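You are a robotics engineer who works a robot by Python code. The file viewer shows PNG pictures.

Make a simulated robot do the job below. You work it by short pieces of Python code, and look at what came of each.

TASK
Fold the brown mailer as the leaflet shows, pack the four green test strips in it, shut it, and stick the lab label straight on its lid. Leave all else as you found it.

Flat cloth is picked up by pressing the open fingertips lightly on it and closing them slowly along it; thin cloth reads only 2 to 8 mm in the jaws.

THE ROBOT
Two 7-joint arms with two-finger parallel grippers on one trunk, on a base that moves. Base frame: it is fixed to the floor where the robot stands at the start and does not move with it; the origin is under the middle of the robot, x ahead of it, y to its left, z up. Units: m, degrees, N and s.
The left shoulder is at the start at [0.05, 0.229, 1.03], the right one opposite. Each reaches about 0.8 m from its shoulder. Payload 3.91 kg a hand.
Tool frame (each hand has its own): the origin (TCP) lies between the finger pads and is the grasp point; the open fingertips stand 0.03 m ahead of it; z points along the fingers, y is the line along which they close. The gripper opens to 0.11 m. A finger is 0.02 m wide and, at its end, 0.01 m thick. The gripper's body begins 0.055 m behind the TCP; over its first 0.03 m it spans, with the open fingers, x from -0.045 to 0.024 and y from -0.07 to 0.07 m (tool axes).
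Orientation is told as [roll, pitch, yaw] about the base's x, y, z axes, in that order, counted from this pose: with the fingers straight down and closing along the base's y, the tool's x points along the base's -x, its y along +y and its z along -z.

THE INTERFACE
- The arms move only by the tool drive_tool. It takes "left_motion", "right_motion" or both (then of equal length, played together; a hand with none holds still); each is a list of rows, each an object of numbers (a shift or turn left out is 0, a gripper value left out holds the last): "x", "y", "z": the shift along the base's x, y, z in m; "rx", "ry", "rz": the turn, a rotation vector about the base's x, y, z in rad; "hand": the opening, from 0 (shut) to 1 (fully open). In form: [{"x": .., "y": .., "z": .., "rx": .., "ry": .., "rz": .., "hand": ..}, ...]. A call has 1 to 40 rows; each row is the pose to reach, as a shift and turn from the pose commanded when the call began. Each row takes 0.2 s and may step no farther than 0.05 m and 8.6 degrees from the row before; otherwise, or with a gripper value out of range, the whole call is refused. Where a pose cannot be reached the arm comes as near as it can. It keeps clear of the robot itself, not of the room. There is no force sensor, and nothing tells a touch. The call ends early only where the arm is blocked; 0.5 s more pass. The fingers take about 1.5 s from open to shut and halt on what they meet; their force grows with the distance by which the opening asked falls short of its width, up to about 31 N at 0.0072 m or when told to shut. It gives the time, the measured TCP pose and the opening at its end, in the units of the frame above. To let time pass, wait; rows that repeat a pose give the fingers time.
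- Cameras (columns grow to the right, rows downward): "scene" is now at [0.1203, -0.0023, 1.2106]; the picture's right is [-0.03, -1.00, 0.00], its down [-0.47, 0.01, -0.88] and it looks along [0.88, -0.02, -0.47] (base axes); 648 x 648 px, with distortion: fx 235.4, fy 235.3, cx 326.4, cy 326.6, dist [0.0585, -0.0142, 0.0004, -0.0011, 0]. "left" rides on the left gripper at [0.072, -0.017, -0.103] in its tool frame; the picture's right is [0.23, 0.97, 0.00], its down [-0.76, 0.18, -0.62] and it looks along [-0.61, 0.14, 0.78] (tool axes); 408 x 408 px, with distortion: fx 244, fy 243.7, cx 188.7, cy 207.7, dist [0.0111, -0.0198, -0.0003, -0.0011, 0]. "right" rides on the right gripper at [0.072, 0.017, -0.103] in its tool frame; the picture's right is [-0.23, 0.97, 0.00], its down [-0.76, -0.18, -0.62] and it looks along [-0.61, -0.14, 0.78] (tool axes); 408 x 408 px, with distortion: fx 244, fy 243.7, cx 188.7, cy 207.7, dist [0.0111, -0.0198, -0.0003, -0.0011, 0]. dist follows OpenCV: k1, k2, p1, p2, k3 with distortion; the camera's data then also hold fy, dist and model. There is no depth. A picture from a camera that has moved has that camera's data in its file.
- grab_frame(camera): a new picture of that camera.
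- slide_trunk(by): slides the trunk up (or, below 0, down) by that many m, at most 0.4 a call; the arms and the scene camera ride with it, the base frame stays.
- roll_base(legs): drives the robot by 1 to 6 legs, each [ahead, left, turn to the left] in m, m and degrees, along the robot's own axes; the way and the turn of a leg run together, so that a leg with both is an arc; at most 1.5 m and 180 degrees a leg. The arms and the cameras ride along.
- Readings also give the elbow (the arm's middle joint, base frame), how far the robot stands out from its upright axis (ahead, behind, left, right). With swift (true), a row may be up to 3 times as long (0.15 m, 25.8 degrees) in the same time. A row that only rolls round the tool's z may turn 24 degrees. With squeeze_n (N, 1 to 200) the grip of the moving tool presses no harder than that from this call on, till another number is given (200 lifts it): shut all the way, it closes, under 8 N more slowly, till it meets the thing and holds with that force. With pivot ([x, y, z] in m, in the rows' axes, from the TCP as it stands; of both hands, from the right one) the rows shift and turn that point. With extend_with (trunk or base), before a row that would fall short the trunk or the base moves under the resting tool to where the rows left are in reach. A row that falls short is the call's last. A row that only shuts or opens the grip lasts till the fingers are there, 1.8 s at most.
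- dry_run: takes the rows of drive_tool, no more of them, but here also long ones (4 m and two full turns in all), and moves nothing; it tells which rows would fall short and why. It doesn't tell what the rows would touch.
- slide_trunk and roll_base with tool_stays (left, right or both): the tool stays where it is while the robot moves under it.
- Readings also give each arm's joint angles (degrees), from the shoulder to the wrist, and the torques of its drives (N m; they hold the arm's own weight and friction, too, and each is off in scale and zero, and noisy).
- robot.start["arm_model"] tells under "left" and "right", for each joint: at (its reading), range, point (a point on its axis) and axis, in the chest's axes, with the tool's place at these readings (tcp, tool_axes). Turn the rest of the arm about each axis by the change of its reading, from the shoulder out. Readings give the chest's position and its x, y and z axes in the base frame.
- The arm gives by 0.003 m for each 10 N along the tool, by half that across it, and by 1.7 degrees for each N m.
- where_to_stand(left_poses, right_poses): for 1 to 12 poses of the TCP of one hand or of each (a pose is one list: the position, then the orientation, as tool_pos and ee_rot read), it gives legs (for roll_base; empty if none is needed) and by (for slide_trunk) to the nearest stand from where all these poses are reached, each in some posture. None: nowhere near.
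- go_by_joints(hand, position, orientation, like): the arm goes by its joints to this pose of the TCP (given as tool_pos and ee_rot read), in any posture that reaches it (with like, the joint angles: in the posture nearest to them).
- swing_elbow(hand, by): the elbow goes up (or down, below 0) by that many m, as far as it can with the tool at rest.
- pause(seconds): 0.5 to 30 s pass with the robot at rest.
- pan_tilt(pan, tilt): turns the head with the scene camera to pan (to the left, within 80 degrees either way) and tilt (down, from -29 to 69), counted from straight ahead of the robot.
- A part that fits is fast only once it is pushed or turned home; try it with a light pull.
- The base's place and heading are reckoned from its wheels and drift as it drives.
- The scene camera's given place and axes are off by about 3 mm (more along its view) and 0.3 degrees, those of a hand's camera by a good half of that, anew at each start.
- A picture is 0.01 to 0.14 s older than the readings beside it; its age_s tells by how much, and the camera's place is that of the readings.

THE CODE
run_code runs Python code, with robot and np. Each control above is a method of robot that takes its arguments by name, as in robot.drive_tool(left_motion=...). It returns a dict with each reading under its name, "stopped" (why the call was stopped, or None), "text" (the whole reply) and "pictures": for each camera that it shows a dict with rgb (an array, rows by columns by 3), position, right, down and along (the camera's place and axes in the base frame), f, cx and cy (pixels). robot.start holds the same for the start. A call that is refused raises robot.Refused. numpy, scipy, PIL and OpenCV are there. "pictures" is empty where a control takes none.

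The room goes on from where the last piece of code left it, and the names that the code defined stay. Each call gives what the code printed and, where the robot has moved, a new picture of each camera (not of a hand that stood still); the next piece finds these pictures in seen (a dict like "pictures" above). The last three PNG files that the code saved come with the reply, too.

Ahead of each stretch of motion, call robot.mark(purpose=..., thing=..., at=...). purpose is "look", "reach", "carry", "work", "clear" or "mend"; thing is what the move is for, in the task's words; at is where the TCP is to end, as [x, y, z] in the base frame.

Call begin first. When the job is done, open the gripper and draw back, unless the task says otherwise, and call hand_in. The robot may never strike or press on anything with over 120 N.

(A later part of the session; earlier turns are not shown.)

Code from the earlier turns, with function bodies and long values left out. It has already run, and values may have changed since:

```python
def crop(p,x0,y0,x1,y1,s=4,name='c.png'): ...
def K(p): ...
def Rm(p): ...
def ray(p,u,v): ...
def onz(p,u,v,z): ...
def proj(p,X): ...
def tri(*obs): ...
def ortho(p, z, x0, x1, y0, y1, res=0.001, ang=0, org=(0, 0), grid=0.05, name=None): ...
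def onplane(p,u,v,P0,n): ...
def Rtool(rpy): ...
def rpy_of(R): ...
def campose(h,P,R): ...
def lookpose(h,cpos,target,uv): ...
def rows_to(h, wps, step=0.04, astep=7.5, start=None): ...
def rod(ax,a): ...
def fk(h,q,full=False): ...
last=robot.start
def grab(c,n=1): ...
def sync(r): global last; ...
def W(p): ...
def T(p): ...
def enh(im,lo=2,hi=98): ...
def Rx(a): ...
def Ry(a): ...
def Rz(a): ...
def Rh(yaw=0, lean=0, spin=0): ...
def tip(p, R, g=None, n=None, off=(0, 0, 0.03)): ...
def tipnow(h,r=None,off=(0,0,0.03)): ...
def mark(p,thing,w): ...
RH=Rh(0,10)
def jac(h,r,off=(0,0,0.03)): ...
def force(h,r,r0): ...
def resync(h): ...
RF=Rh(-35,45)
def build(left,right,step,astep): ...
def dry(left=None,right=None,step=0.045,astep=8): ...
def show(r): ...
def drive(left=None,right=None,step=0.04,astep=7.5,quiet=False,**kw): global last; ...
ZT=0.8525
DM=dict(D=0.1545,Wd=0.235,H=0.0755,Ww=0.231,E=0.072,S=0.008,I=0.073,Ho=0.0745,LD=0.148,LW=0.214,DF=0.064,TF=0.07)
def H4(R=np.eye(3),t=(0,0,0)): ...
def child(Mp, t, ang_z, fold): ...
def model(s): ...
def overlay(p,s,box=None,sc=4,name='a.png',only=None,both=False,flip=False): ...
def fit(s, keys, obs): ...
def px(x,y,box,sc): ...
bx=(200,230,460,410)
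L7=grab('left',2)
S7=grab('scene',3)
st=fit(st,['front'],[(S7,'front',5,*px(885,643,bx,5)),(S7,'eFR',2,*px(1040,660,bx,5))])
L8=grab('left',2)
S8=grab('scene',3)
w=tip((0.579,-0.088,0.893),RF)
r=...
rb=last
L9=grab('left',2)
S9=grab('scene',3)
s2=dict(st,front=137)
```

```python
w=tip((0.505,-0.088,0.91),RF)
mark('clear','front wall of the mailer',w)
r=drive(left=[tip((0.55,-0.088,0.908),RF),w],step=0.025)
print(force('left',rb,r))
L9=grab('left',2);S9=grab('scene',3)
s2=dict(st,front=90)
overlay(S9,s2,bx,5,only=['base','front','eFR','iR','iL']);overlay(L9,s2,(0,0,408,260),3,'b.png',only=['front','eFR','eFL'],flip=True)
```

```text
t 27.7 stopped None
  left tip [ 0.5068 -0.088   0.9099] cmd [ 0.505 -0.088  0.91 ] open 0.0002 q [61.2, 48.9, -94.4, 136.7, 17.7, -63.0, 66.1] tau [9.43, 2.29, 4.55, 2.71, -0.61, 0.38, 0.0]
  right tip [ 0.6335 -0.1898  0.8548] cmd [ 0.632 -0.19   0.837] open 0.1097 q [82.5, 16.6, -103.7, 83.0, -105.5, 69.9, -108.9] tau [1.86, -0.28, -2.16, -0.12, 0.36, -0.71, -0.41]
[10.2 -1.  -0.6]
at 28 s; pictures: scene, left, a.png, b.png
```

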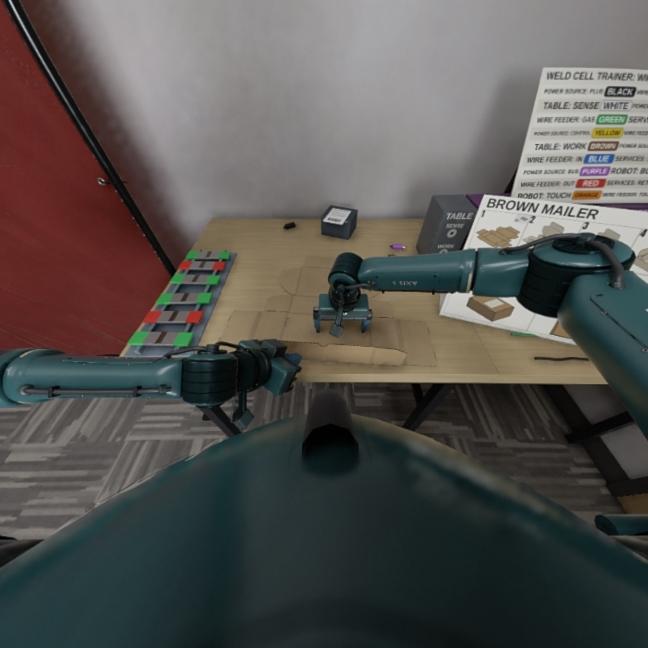

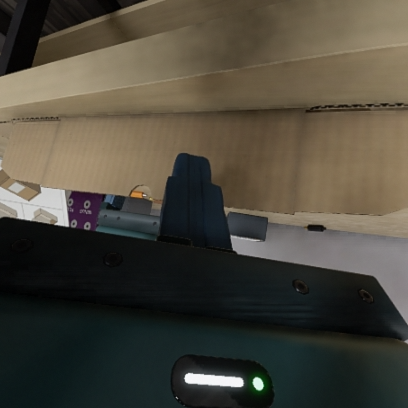

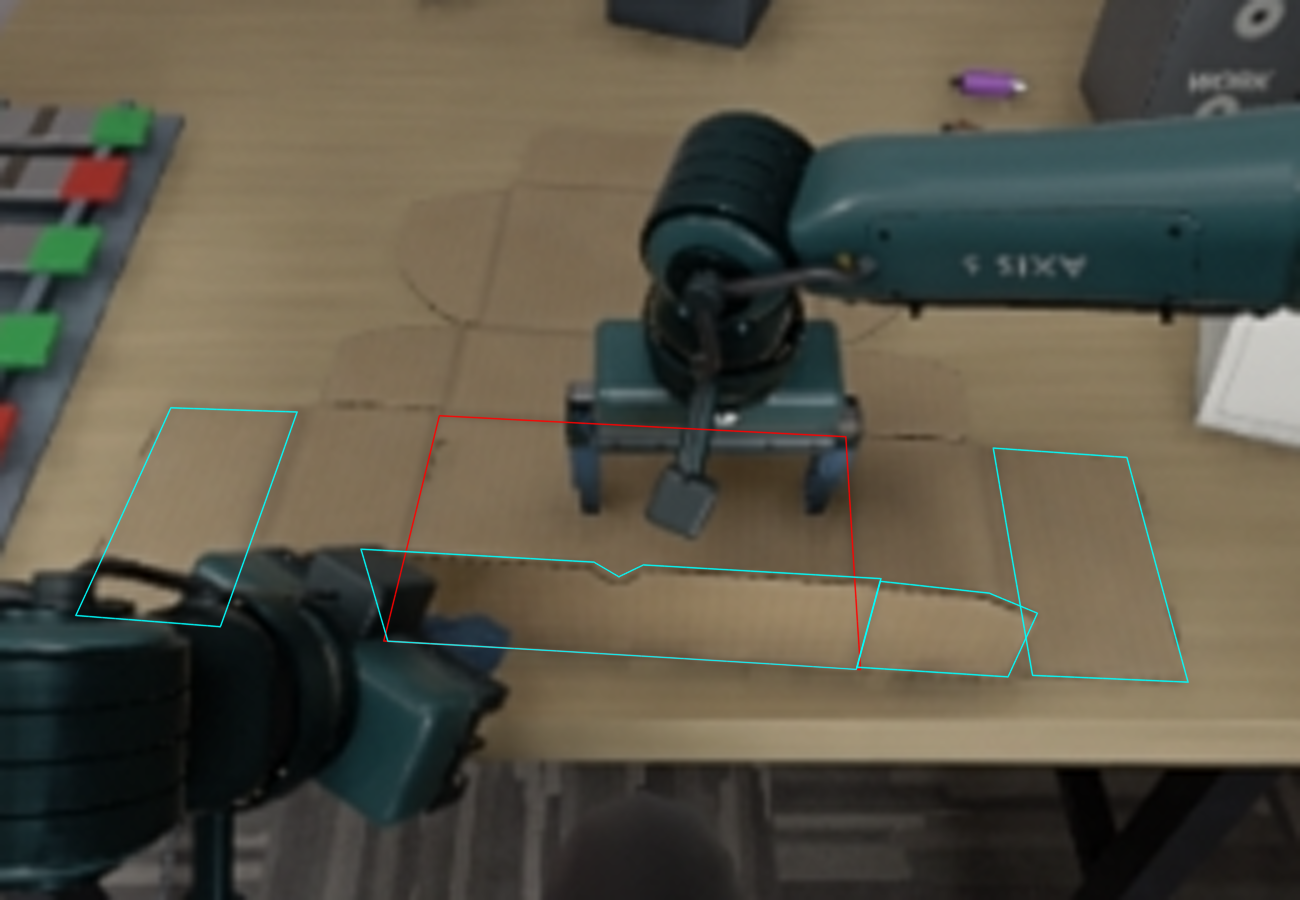

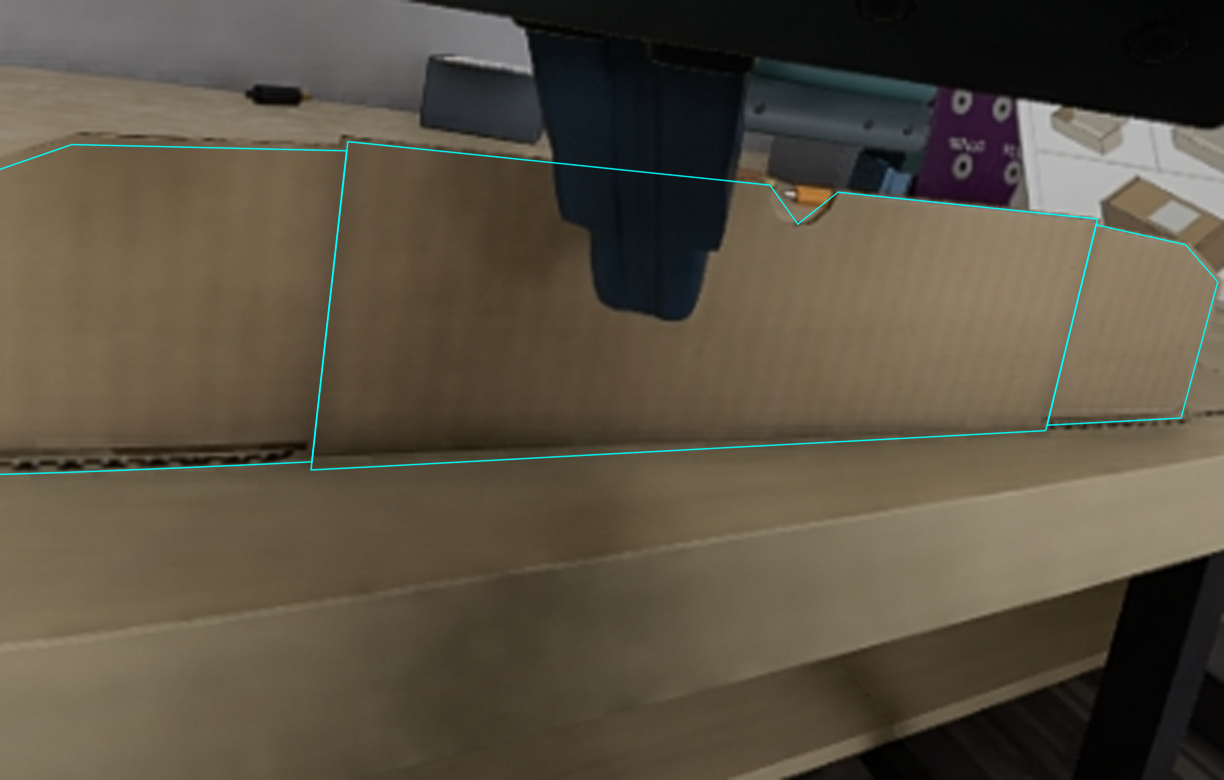

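```python
st['front']=88;st['u']=0.6125
RL0=Rh(-90,90,90);print(RL0.round(2))
def lidpose(uc,zc,th,ph,v,rr=0.09,g=None,n=None):
    p=np.array([uc,v,zc])+0.0755*np.array([np.cos(np.radians(th)),0,np.sin(np.radians(th))])+rr*np.array([np.cos(np.radians(ph)),0,np.sin(np.radians(ph))])
    return tip(p,Ry(-ph)@RL0,g,n)
pre=[tip((0.515,-0.06,0.975),Rh(-40,45,5),0.55),tip((0.64,0.03,1.01),Rh(-70,65,45),0.55),tip((0.745,0.05,0.96),Ry(-16)@RL0,0.55)]
arc=[lidpose(0.588,0.9,20,16,-0.04),lidpose(0.63,ZT,35,35,-0.04),lidpose(0.63,ZT,65,65,-0.04),lidpose(0.63,ZT,95,92,-0.04),lidpose(0.63,ZT,115,106,-0.04),lidpose(0.63,ZT,135,118,-0.04)]
dry(left=pre);dry(left=pre+arc)
RV=Rh(0,0)
dry(right=[tip((0.63,-0.185,0.864),RH),tip((0.57,-0.15,0.858),RV),tip((0.457,-0.15,0.857),RV),tip((0.459,-0.15,0.833),RV),tip((0.47,-0.17,0.93),Rh(0,15)),tip((0.545,-0.19,0.835),Rh(0,25))])
for w in pre+arc:
    wr=T(w[0]+w[1]@[0,0,-0.19]);print(wr,np.linalg.norm(wr-[0.17,0.08,1.2]))
```

```text
[[-1.  0.  0.]
 [-0.  0. -1.]
 [-0. -1. -0.]]
12 left hand would fall short: row 12 (row 12: the arm is stretched; short by 0.028 m and 8.0 degrees; the last pose is in reach with the trunk moved by -0.2 m; with extend_with the robot looks for a place from which the rows are in reach)
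30 left hand would fall short: row 12, 13, 14, 15, 16, 17, 18, 19, 20 (row 12: the arm is stretched; short by 0.028 m and 8.0 degrees; another posture of the arm reaches the last pose; with extend_with the robot looks for a place from which the rows are in reach)
13 every row is in reach
[0.3958 0.04   1.1306] 0.23962831714599822
[0.5718 0.2174 1.103 ] 0.4355799119241326
[0.745 0.27  0.96 ] 0.6514023334314973
[0.7455 0.18   0.9506] 0.6350905955668246
[0.7656 0.18   0.9474] 0.65459636006722
[0.6999 0.18   1.0025] 0.5743244458476547
[0.6203 0.18   1.0177] 0.4959835043964985
[0.5733 0.18   1.0074] 0.45794998918037855
[0.5344 0.18   0.9854] 0.4345489232577974
at 28 s; pictures: scene
```

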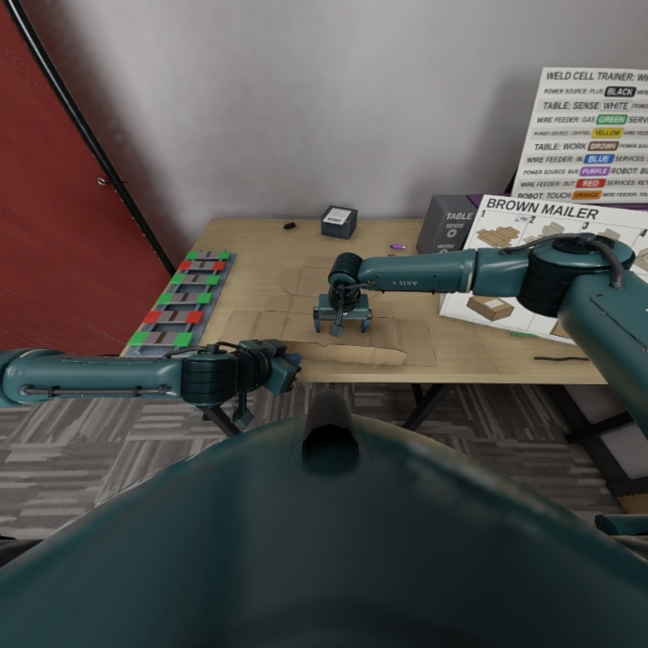

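```python
w=tip((0.457,-0.15,0.857),RV)
mark('work','brown mailer',w)
r=drive(right=[tip((0.632,-0.19,0.86),RH,None,1),tip((0.60,-0.16,0.86),Rh(0,4),None,2),tip((0.56,-0.15,0.858),RV,None,2),tip((0.457,-0.15,0.857),RV,None,7)],
        left=[tip((0.515,-0.06,0.975),Rh(-40,45,5),0.55,2),tip((0.60,0.03,1.02),Rh(-70,65,45),0.55,7),tip((0.64,0.05,1.0),Rh(-80,75,58),0.55,3)])
robot.mark(purpose='reach',thing='lid of the mailer',at=[float(x) for x in W((0.72,0.08,1.0))])
r=robot.roll_base(legs=[[0.08,0,0]],tool_stays='right');sync(r);show(r);print(r['text'])
S10=grab('scene',4);L10=grab('left',2);R10=grab('right',2)
st.update(u=0.523,v=-0.15,yaw=0)
bx=(170,230,490,440)
overlay(S10,st,bx,4);overlay(L10,st,None,3,'b.png');overlay(R10,st,None,2,'c.png')
```

```text
t 31.1 stopped None
  left tip [0.6413 0.05   1.    ] cmd [0.64 0.05 1.  ] open 0.0607 q [56.4, 59.8, -67.7, 80.9, 153.2, -59.5, -34.8] tau [11.28, 5.21, 6.13, 1.82, 0.84, -0.01, 0.03]
  right tip [ 0.4587 -0.1517  0.8588] cmd [ 0.457 -0.15   0.857] open 0.11 q [81.2, 15.8, -104.3, 109.3, -103.8, 77.4, -83.9] tau [11.4, -1.08, 5.72, 1.42, 0.14, -0.3, -0.27]
t 33.5 stopped None
  left tip [0.7235 0.0495 1.0004] cmd [0.7235 0.0495 1.0004] open 0.0607 q [56.4, 59.9, -67.6, 81.1, 153.2, -59.5, -34.8] tau [11.49, 5.16, 5.99, 1.63, 0.78, 0.04, 0.06]
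  right tip [ 0.4611 -0.1521  0.8582] cmd [ 0.4611 -0.1521  0.8582] open 0.11 q [79.1, 13.4, -106.5, 122.1, -109.3, 80.1, -68.1] tau [9.99, -1.22, 5.22, 2.09, 0.15, -0.3, -0.27]
time: 33.5
left_tool_pos: [0.6827, 0.2377, 1.0082]
left_ee_rot: [-72.4, -31.0, 13.4]
left_opening: 0.0607
left_joint angles: [56.4, 59.9, -67.6, 81.1, 153.2, -59.5, -34.8]
left_joint torques: [11.49, 5.16, 5.99, 1.63, 0.78, 0.04, 0.06]
left_elbow: [0.3173, 0.4223, 1.1145]
right_tool_pos: [0.4834, -0.0444, 0.8882]
right_ee_rot: [-0.1, -0.1, 12.9]
right_opening: 0.11
right_joint angles: [79.1, 13.4, -106.5, 122.1, -109.3, 80.1, -68.1]
right_joint torques: [9.99, -1.22, 5.22, 2.09, 0.15, -0.3, -0.27]
right_elbow: [0.634, -0.2985, 1.1392]
trunk travel left (down, up): [-0.421, 0.082]
robot x, y, heading: [0.2318, -0.0967, 12.5]
stands out: [0.552, 0.295, 0.552, 0.347]
chest position: [0.2316, -0.0981, 1.2012]
chest axes: [[0.9754, 0.2204, 0.0002], [-0.2204, 0.9754, 0.0], [-0.0002, 0.0, 1.0]]
head pan, tilt: [-0.1, 49.9]
at 34 s; pictures: scene, right, left, a.png, b.png, c.png
```

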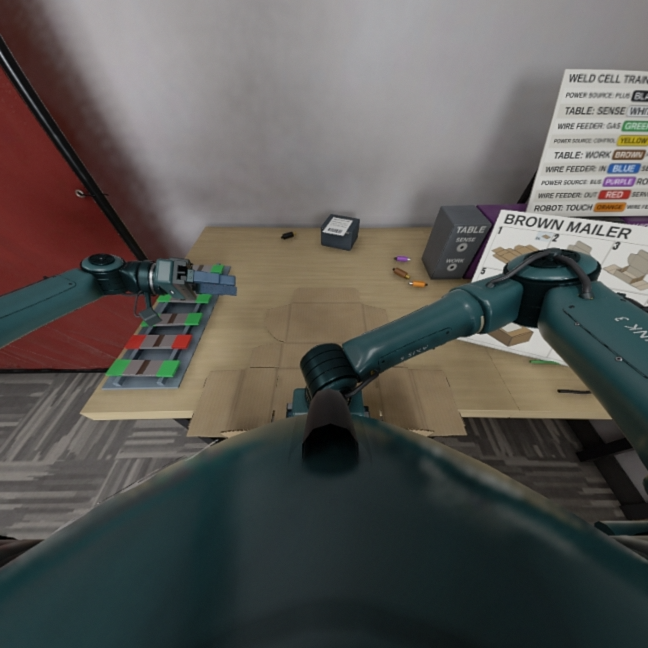

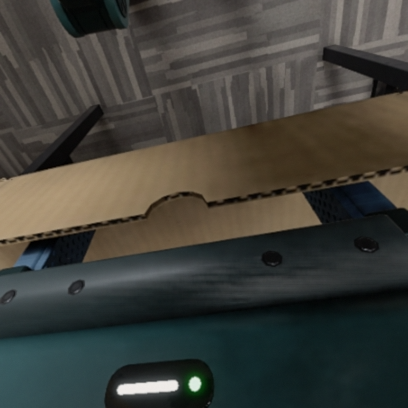

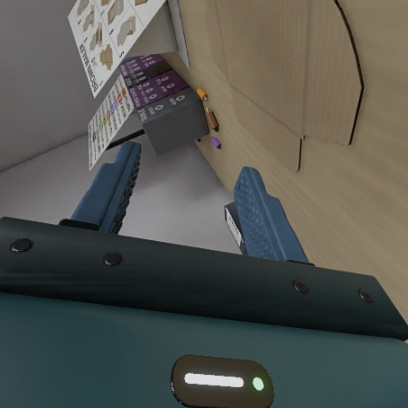

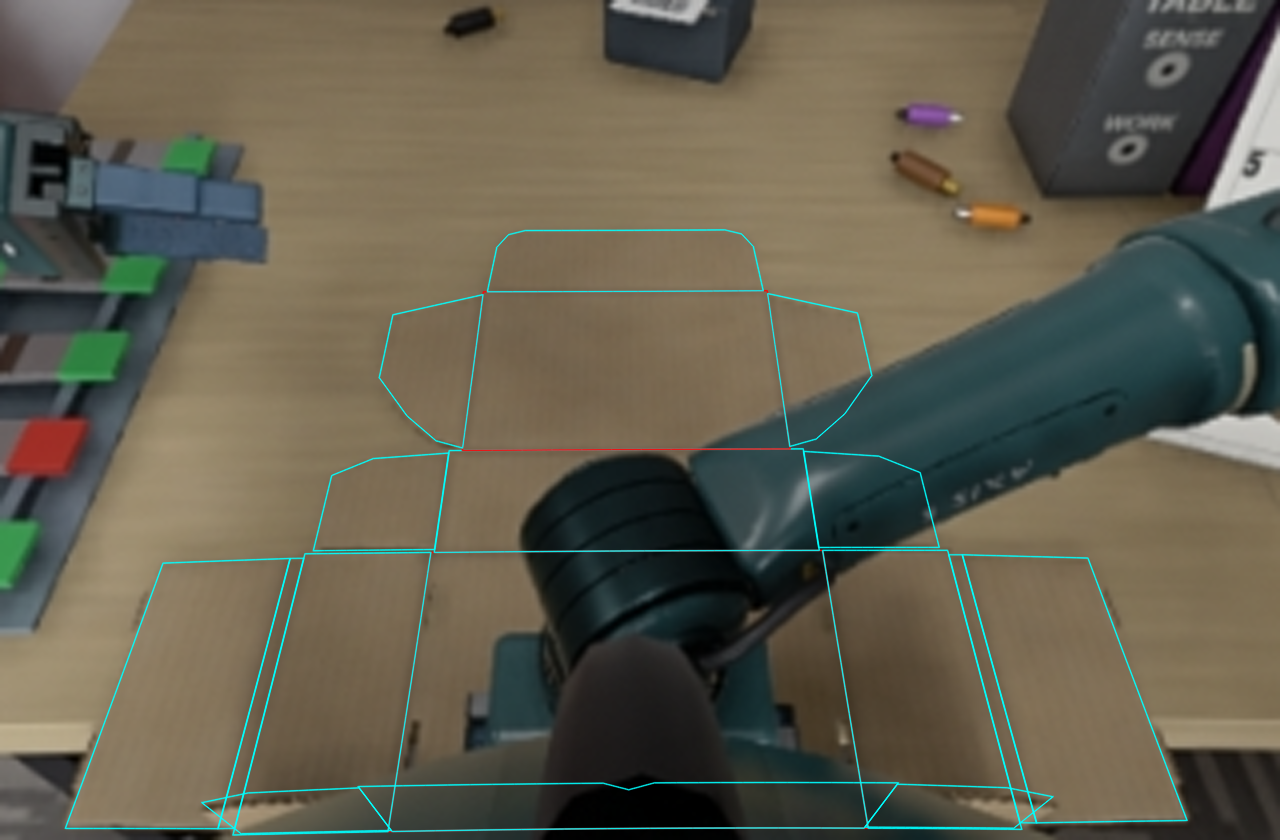

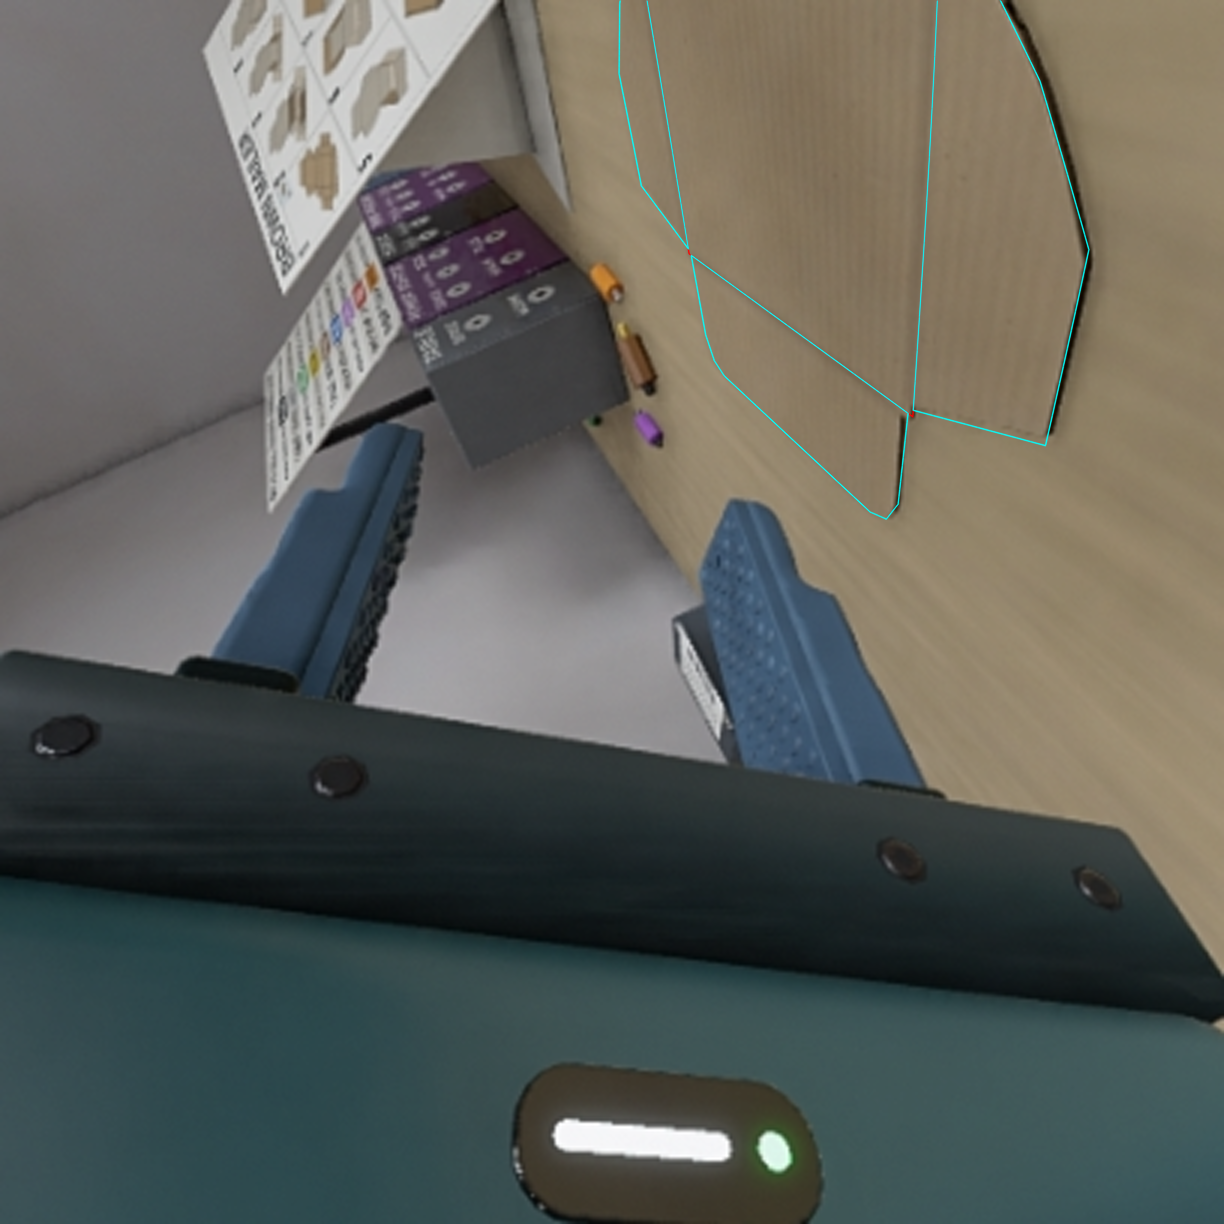

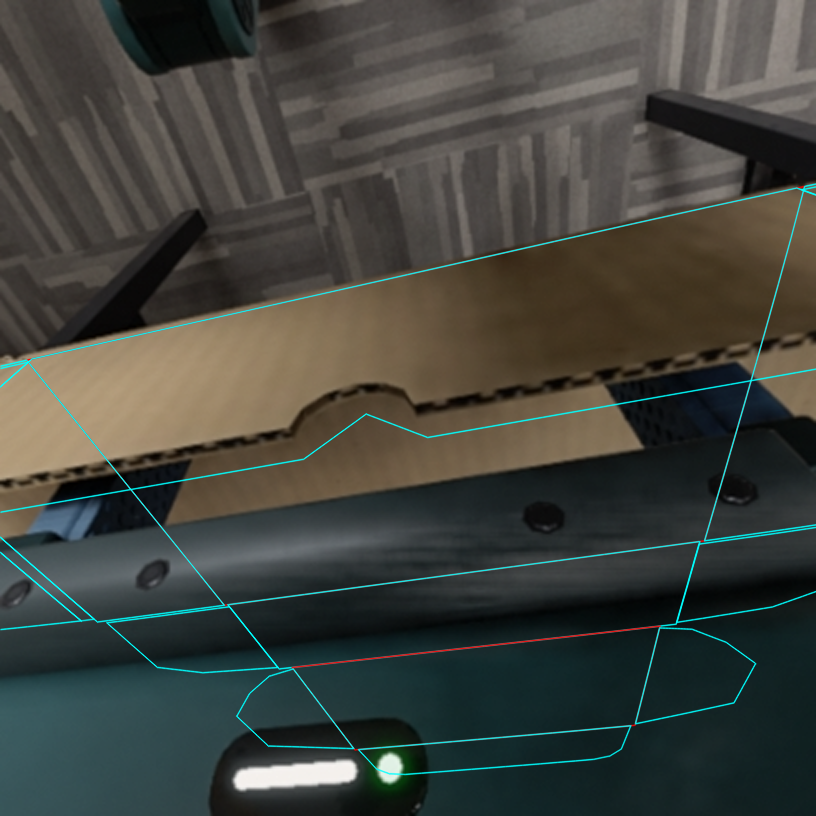

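```python
w=tip((0.462,-0.152,0.834),RV)
mark('work','brown mailer',w)
r=drive(right=[tip((0.461,-0.152,0.853),RV,None,1),tip((0.462,-0.152,0.834),RV,None,6)],left=[tip((0.742,0.045,0.96),Ry(-16)@RL0,0.55,7)])
S10=grab('scene',4);L10=grab('left',2);R10=grab('right',2)
def tilt(st,a,ov):
    s=dict(st);d=DM['D']/2-ov;s.update(pitch=a,u=0.5+d*np.cos(np.radians(a)),dz=d*np.sin(np.radians(a)));return s
s2=tilt(st,28,0.054);s2.update(back=-8,lid=-4,front=84)
overlay(S10,s2,bx,4);overlay(L10,s2,None,3,'b.png')
```

```text
t 35.4 stopped None
  left tip [0.7419 0.0443 0.9604] cmd [0.742 0.045 0.96 ] open 0.0607 q [49.3, 39.1, -54.5, 47.9, 153.3, -87.2, -31.4] tau [13.68, 5.34, 3.77, 2.74, 0.84, -0.1, 0.05]
  right tip [ 0.4623 -0.1513  0.836 ] cmd [ 0.462 -0.152  0.834] open 0.1099 q [76.8, 13.2, -109.1, 119.9, -112.6, 78.1, -68.8] tau [10.35, -0.97, 4.77, 1.69, 0.13, -0.18, -0.25]
at 35 s; pictures: scene, right, left, a.png, b.png
```

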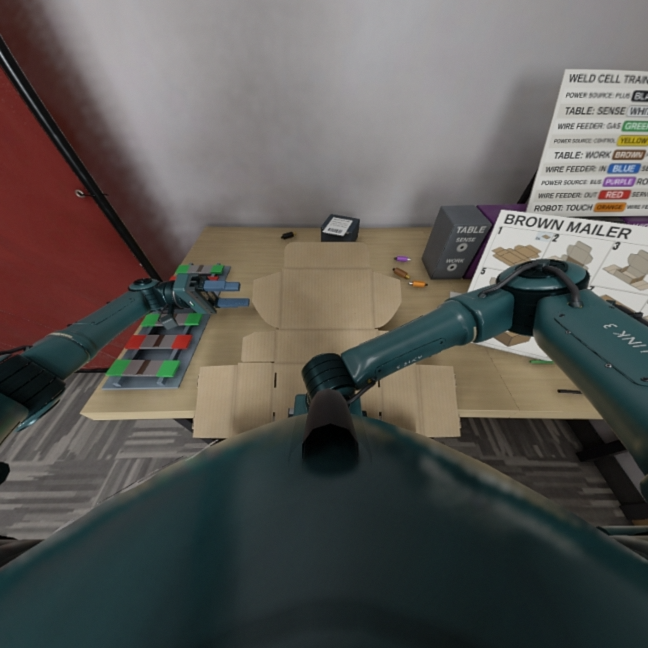

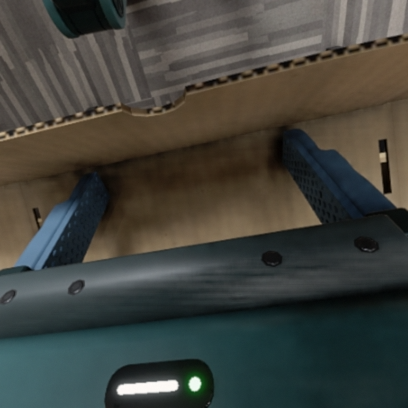

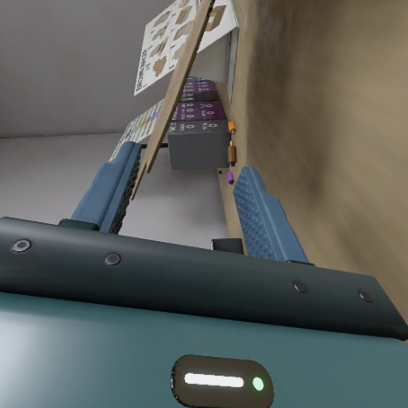

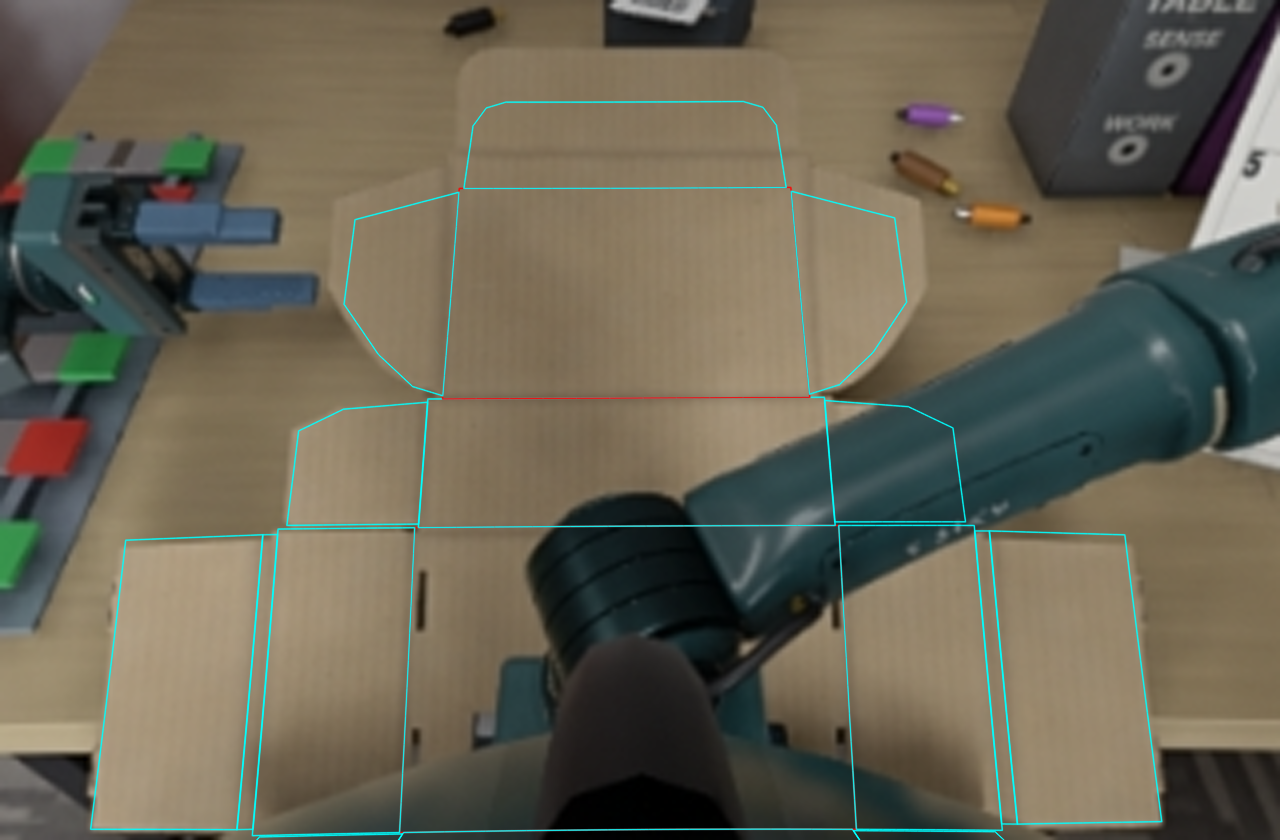

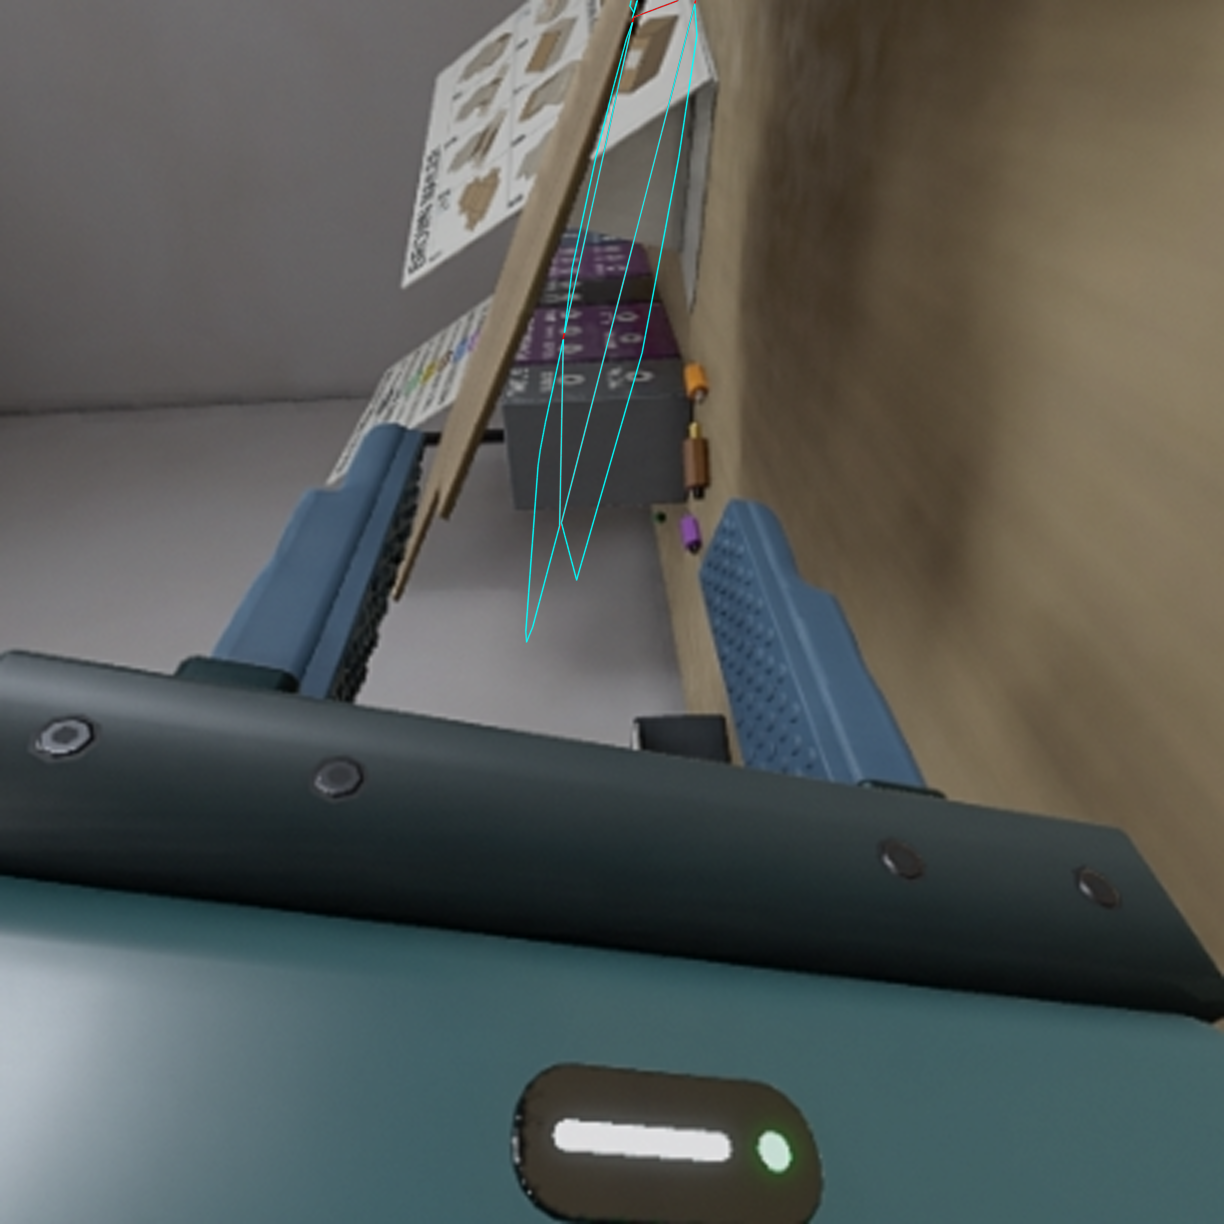

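```python
fb=(0,0,408,408)
obs=[(S10,'base',2,*px(415,528,bx,4)),(S10,'iL',1,*px(125,540,bx,4)),(S10,'iR',2,*px(1126,535,bx,4)),(S10,'iL',2,*px(90,829,bx,4)),(S10,'iR',1,*px(1162,822,bx,4)),
 (S10,'lid',2,*px(446,155,bx,4)),(S10,'lid',1,*px(806,154,bx,4)),(S10,'dL',4,*px(334,200,bx,4)),(S10,'dR',4,*px(920,198,bx,4)),(S10,'lid',3,*px(440,391,bx,4)),(L10,'dL',4,*px(445,518,fb,3)),(L10,'tuck',5,*px(399,598,fb,3))]
s2=fit(s2,['u','v','yaw','dz','pitch','back','lid'],obs)
overlay(S10,s2,bx,4);overlay(L10,s2,(0,0,300,250),3,'b.png')
m=model(s2);M=m['lid'][0];print(M@[0.085,0.107,-0.001,1],m['back'][0][:3,3],m['dL'][1],m['eBL'][1])
```

```text
{'u': 0.5183, 'v': -0.1517, 'yaw': 0.0096, 'dz': 0.0085, 'pitch': 29.1474, 'back': 1.6732, 'lid': -4.0025} res [ 0.5  1.2  0.6  1.4  0.6  1.3  1.4  1.3  0.2  1.1  0.8  0.6 -0.2  0.5
  1.3 -1.4 -1.2 -1.4 -0.   1.7 -1.5  2.2  0.4  0.3]
[ 0.7269 -0.0446  0.9748  1.    ] [ 0.5858 -0.1517  0.8986] [[ 0.6524 -0.0447  0.9382]
 [ 0.6577 -0.0267  0.9409]
 [ 0.6765 -0.0047  0.9504]
 [ 0.7068  0.0194  0.9657]
 [ 0.7612  0.0194  0.9933]
 [ 0.78   -0.0446  1.0027]] [[ 0.5875 -0.0362  0.8997]
 [ 0.5874  0.0358  0.8997]
 [ 0.6343  0.0358  0.9276]
 [ 0.6454  0.0118  0.9342]
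 [ 0.6489 -0.0362  0.9363]]
at 35 s; pictures: a.png, b.png
```

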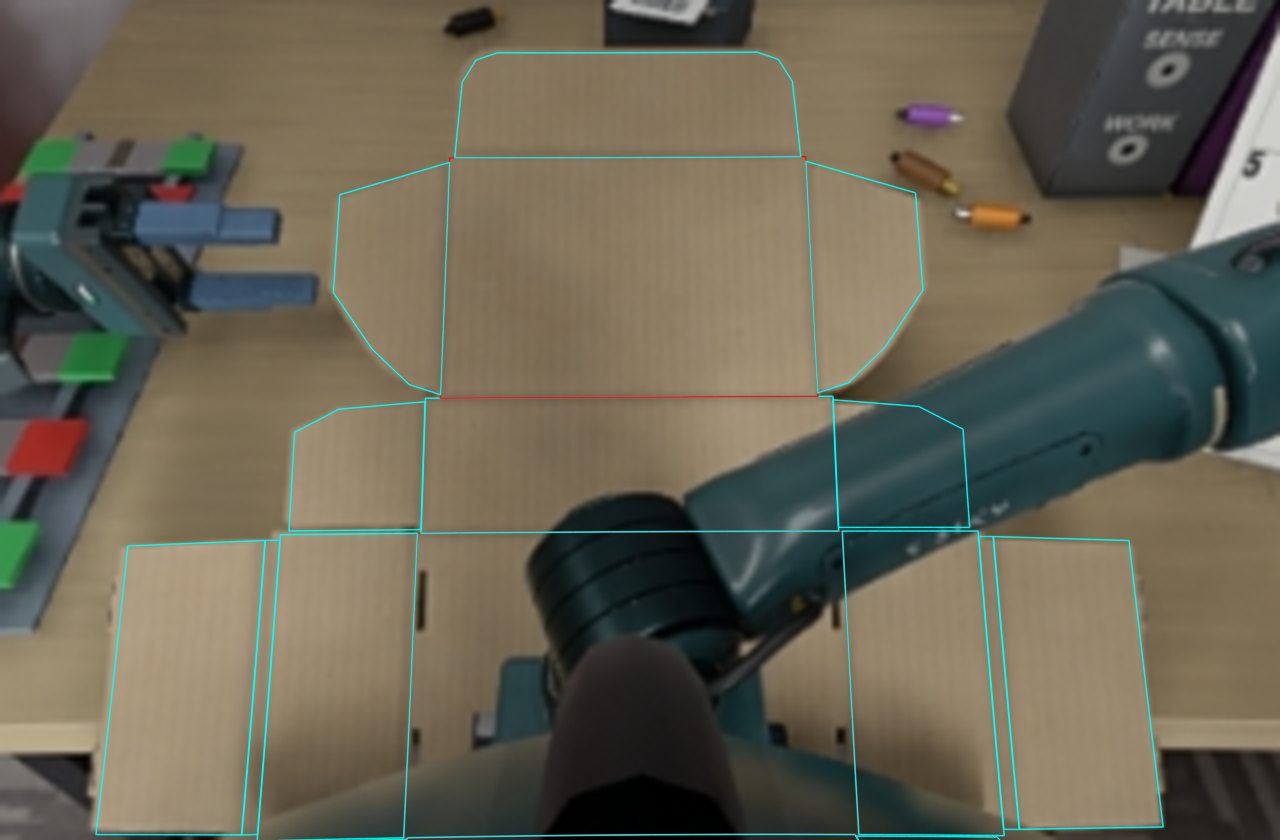

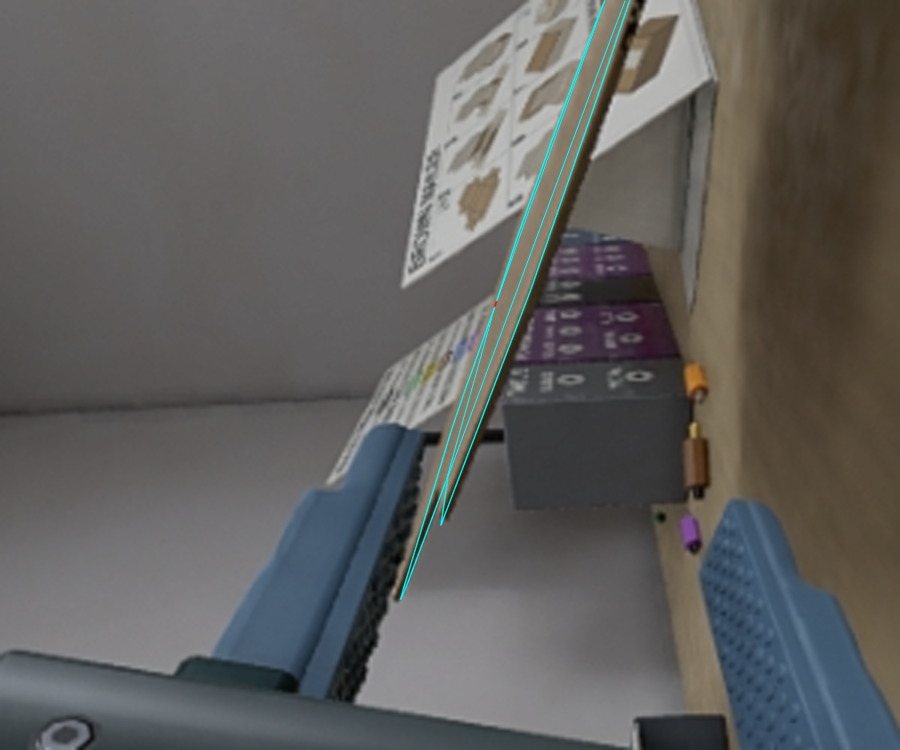

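```python
RP=Ry(-27)@RL0
w=tip((0.727,-0.04,0.975),RP,0.3)
mark('reach','lid of the mailer',w)
r=drive(left=[tip((0.73,0.025,0.974),Ry(-25)@RL0,0.4,2),w],step=0.025)
r=drive(left=[(None,None,0)])
S11=grab('scene',3);L11=grab('left',2)
overlay(S11,s2,bx,4)
```

```text
t 36.7 stopped None
  left tip [ 0.7278 -0.0424  0.9741] cmd [ 0.727 -0.04   0.975] open 0.0327 q [40.1, 34.5, -41.0, 66.0, 139.8, -74.4, -31.2] tau [12.51, 4.28, 4.33, 3.66, 0.92, -0.01, 0.08]
  right tip [ 0.4624 -0.1514  0.836 ] cmd [ 0.462 -0.152  0.834] open 0.1099 q [76.8, 13.2, -109.0, 119.8, -112.5, 78.1, -68.9] tau [10.66, -0.14, 4.97, 1.82, -0.24, -0.22, -0.22]
t 37.5 stopped None
  left tip [ 0.7276 -0.0424  0.9742] cmd [ 0.727 -0.04   0.975] open 0.0025 q [40.0, 34.5, -41.0, 66.1, 139.8, -74.4, -31.2] tau [12.96, 3.82, 4.46, 3.39, 0.93, -0.06, 0.05]
  right tip [ 0.4625 -0.1514  0.836 ] cmd [ 0.462 -0.152  0.834] open 0.1099 q [76.8, 13.2, -109.0, 119.8, -112.5, 78.1, -68.9] tau [10.47, -0.82, 4.93, 1.42, -0.18, -0.11, -0.21]
at 38 s; pictures: scene, left, a.png
```

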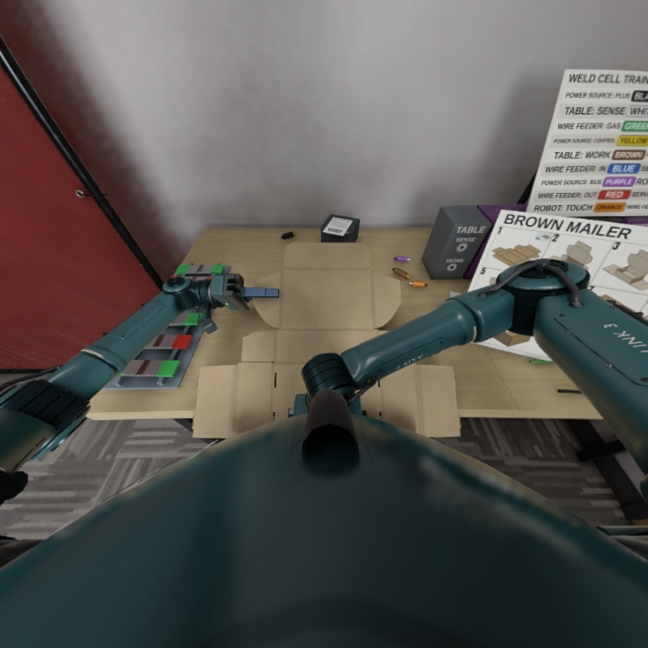

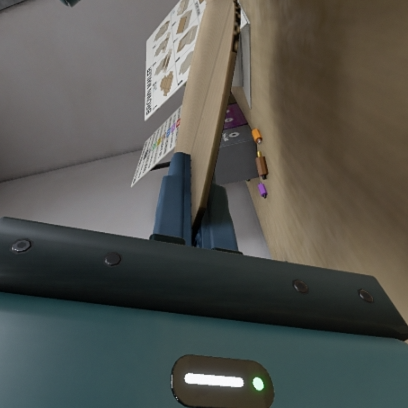

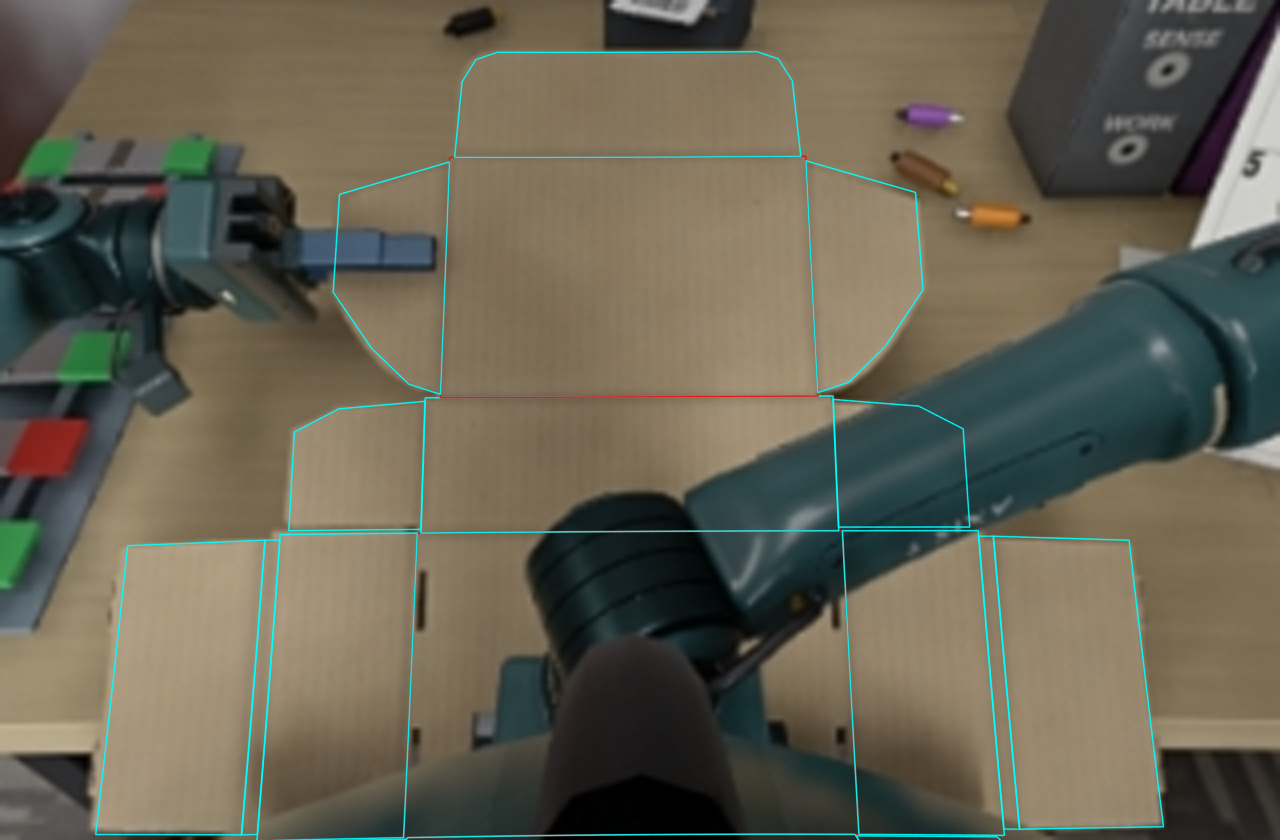

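```python
def e2(a): return np.array([np.cos(np.radians(a)),0,np.sin(np.radians(a))])
FU=np.array([0.5,0,ZT]);VL=np.array([0,-0.04,0]);VR=np.array([0,-0.152,0]);R25=Rh(0,25)
Lw=[tip((0.727,-0.04,0.975),RP,0,1),tip(FU+VL+0.127*e2(28.3)+0.1607*e2(28.3),RP,0,4),tip(FU+VL+0.127*e2(28.3)+0.1607*e2(28.3),RP,0,1)]
Rw=[tip((0.465,-0.152,0.85),Rh(0,3),None,1),tip(FU+VR+0.046*e2(28.3)+0.014*e2(118.3),R25,None,4),tip(FU+VR+0.046*e2(28.3)+0.002*e2(118.3),R25,None,1)]
for s in(0.2,0.4,0.6,0.8,1):
    al=28.3*(1-s);ph=28.3+20*s
    Lw.append(tip(FU+VL+0.127*e2(al)+0.1607*e2(ph),Ry(-ph+1.3)@RL0,0,1))
    Rw.append(tip(FU+VR+0.046*e2(al)+(0.001-0.012*s)*e2(al+90),R25,None,1))
mark('work','back wall of the mailer',Lw[-1])
r=drive(left=Lw,right=Rw)
S11=grab('scene',3);L11=grab('left',2);R11=grab('right',2)
s2=dict(u=0.627-0.0772,v=-0.1517,yaw=0,front=84,back=48,lid=0)
overlay(S11,s2,bx,4);overlay(L11,s2,None,2,'b.png');overlay(R11,s2,None,2,'c.png')
```

```text
t 40.1 stopped None
  left tip [ 0.7332 -0.0401  0.9728] cmd [ 0.7339 -0.04    0.9725] open 0.0025 q [39.7, 32.7, -38.4, 63.9, 137.4, -76.0, -51.5] tau [14.02, 2.61, 4.61, 5.53, 2.0, -0.64, 0.52]
  right tip [ 0.5466 -0.1526  0.8571] cmd [ 0.546  -0.152   0.8415] open 0.11 q [82.7, 10.0, -115.0, 121.2, -133.9, 84.5, -59.1] tau [1.61, -1.2, -2.38, -0.47, 1.53, -2.1, -0.06]
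at 40 s; pictures: scene, right, left, a.png, b.png, c.png
```

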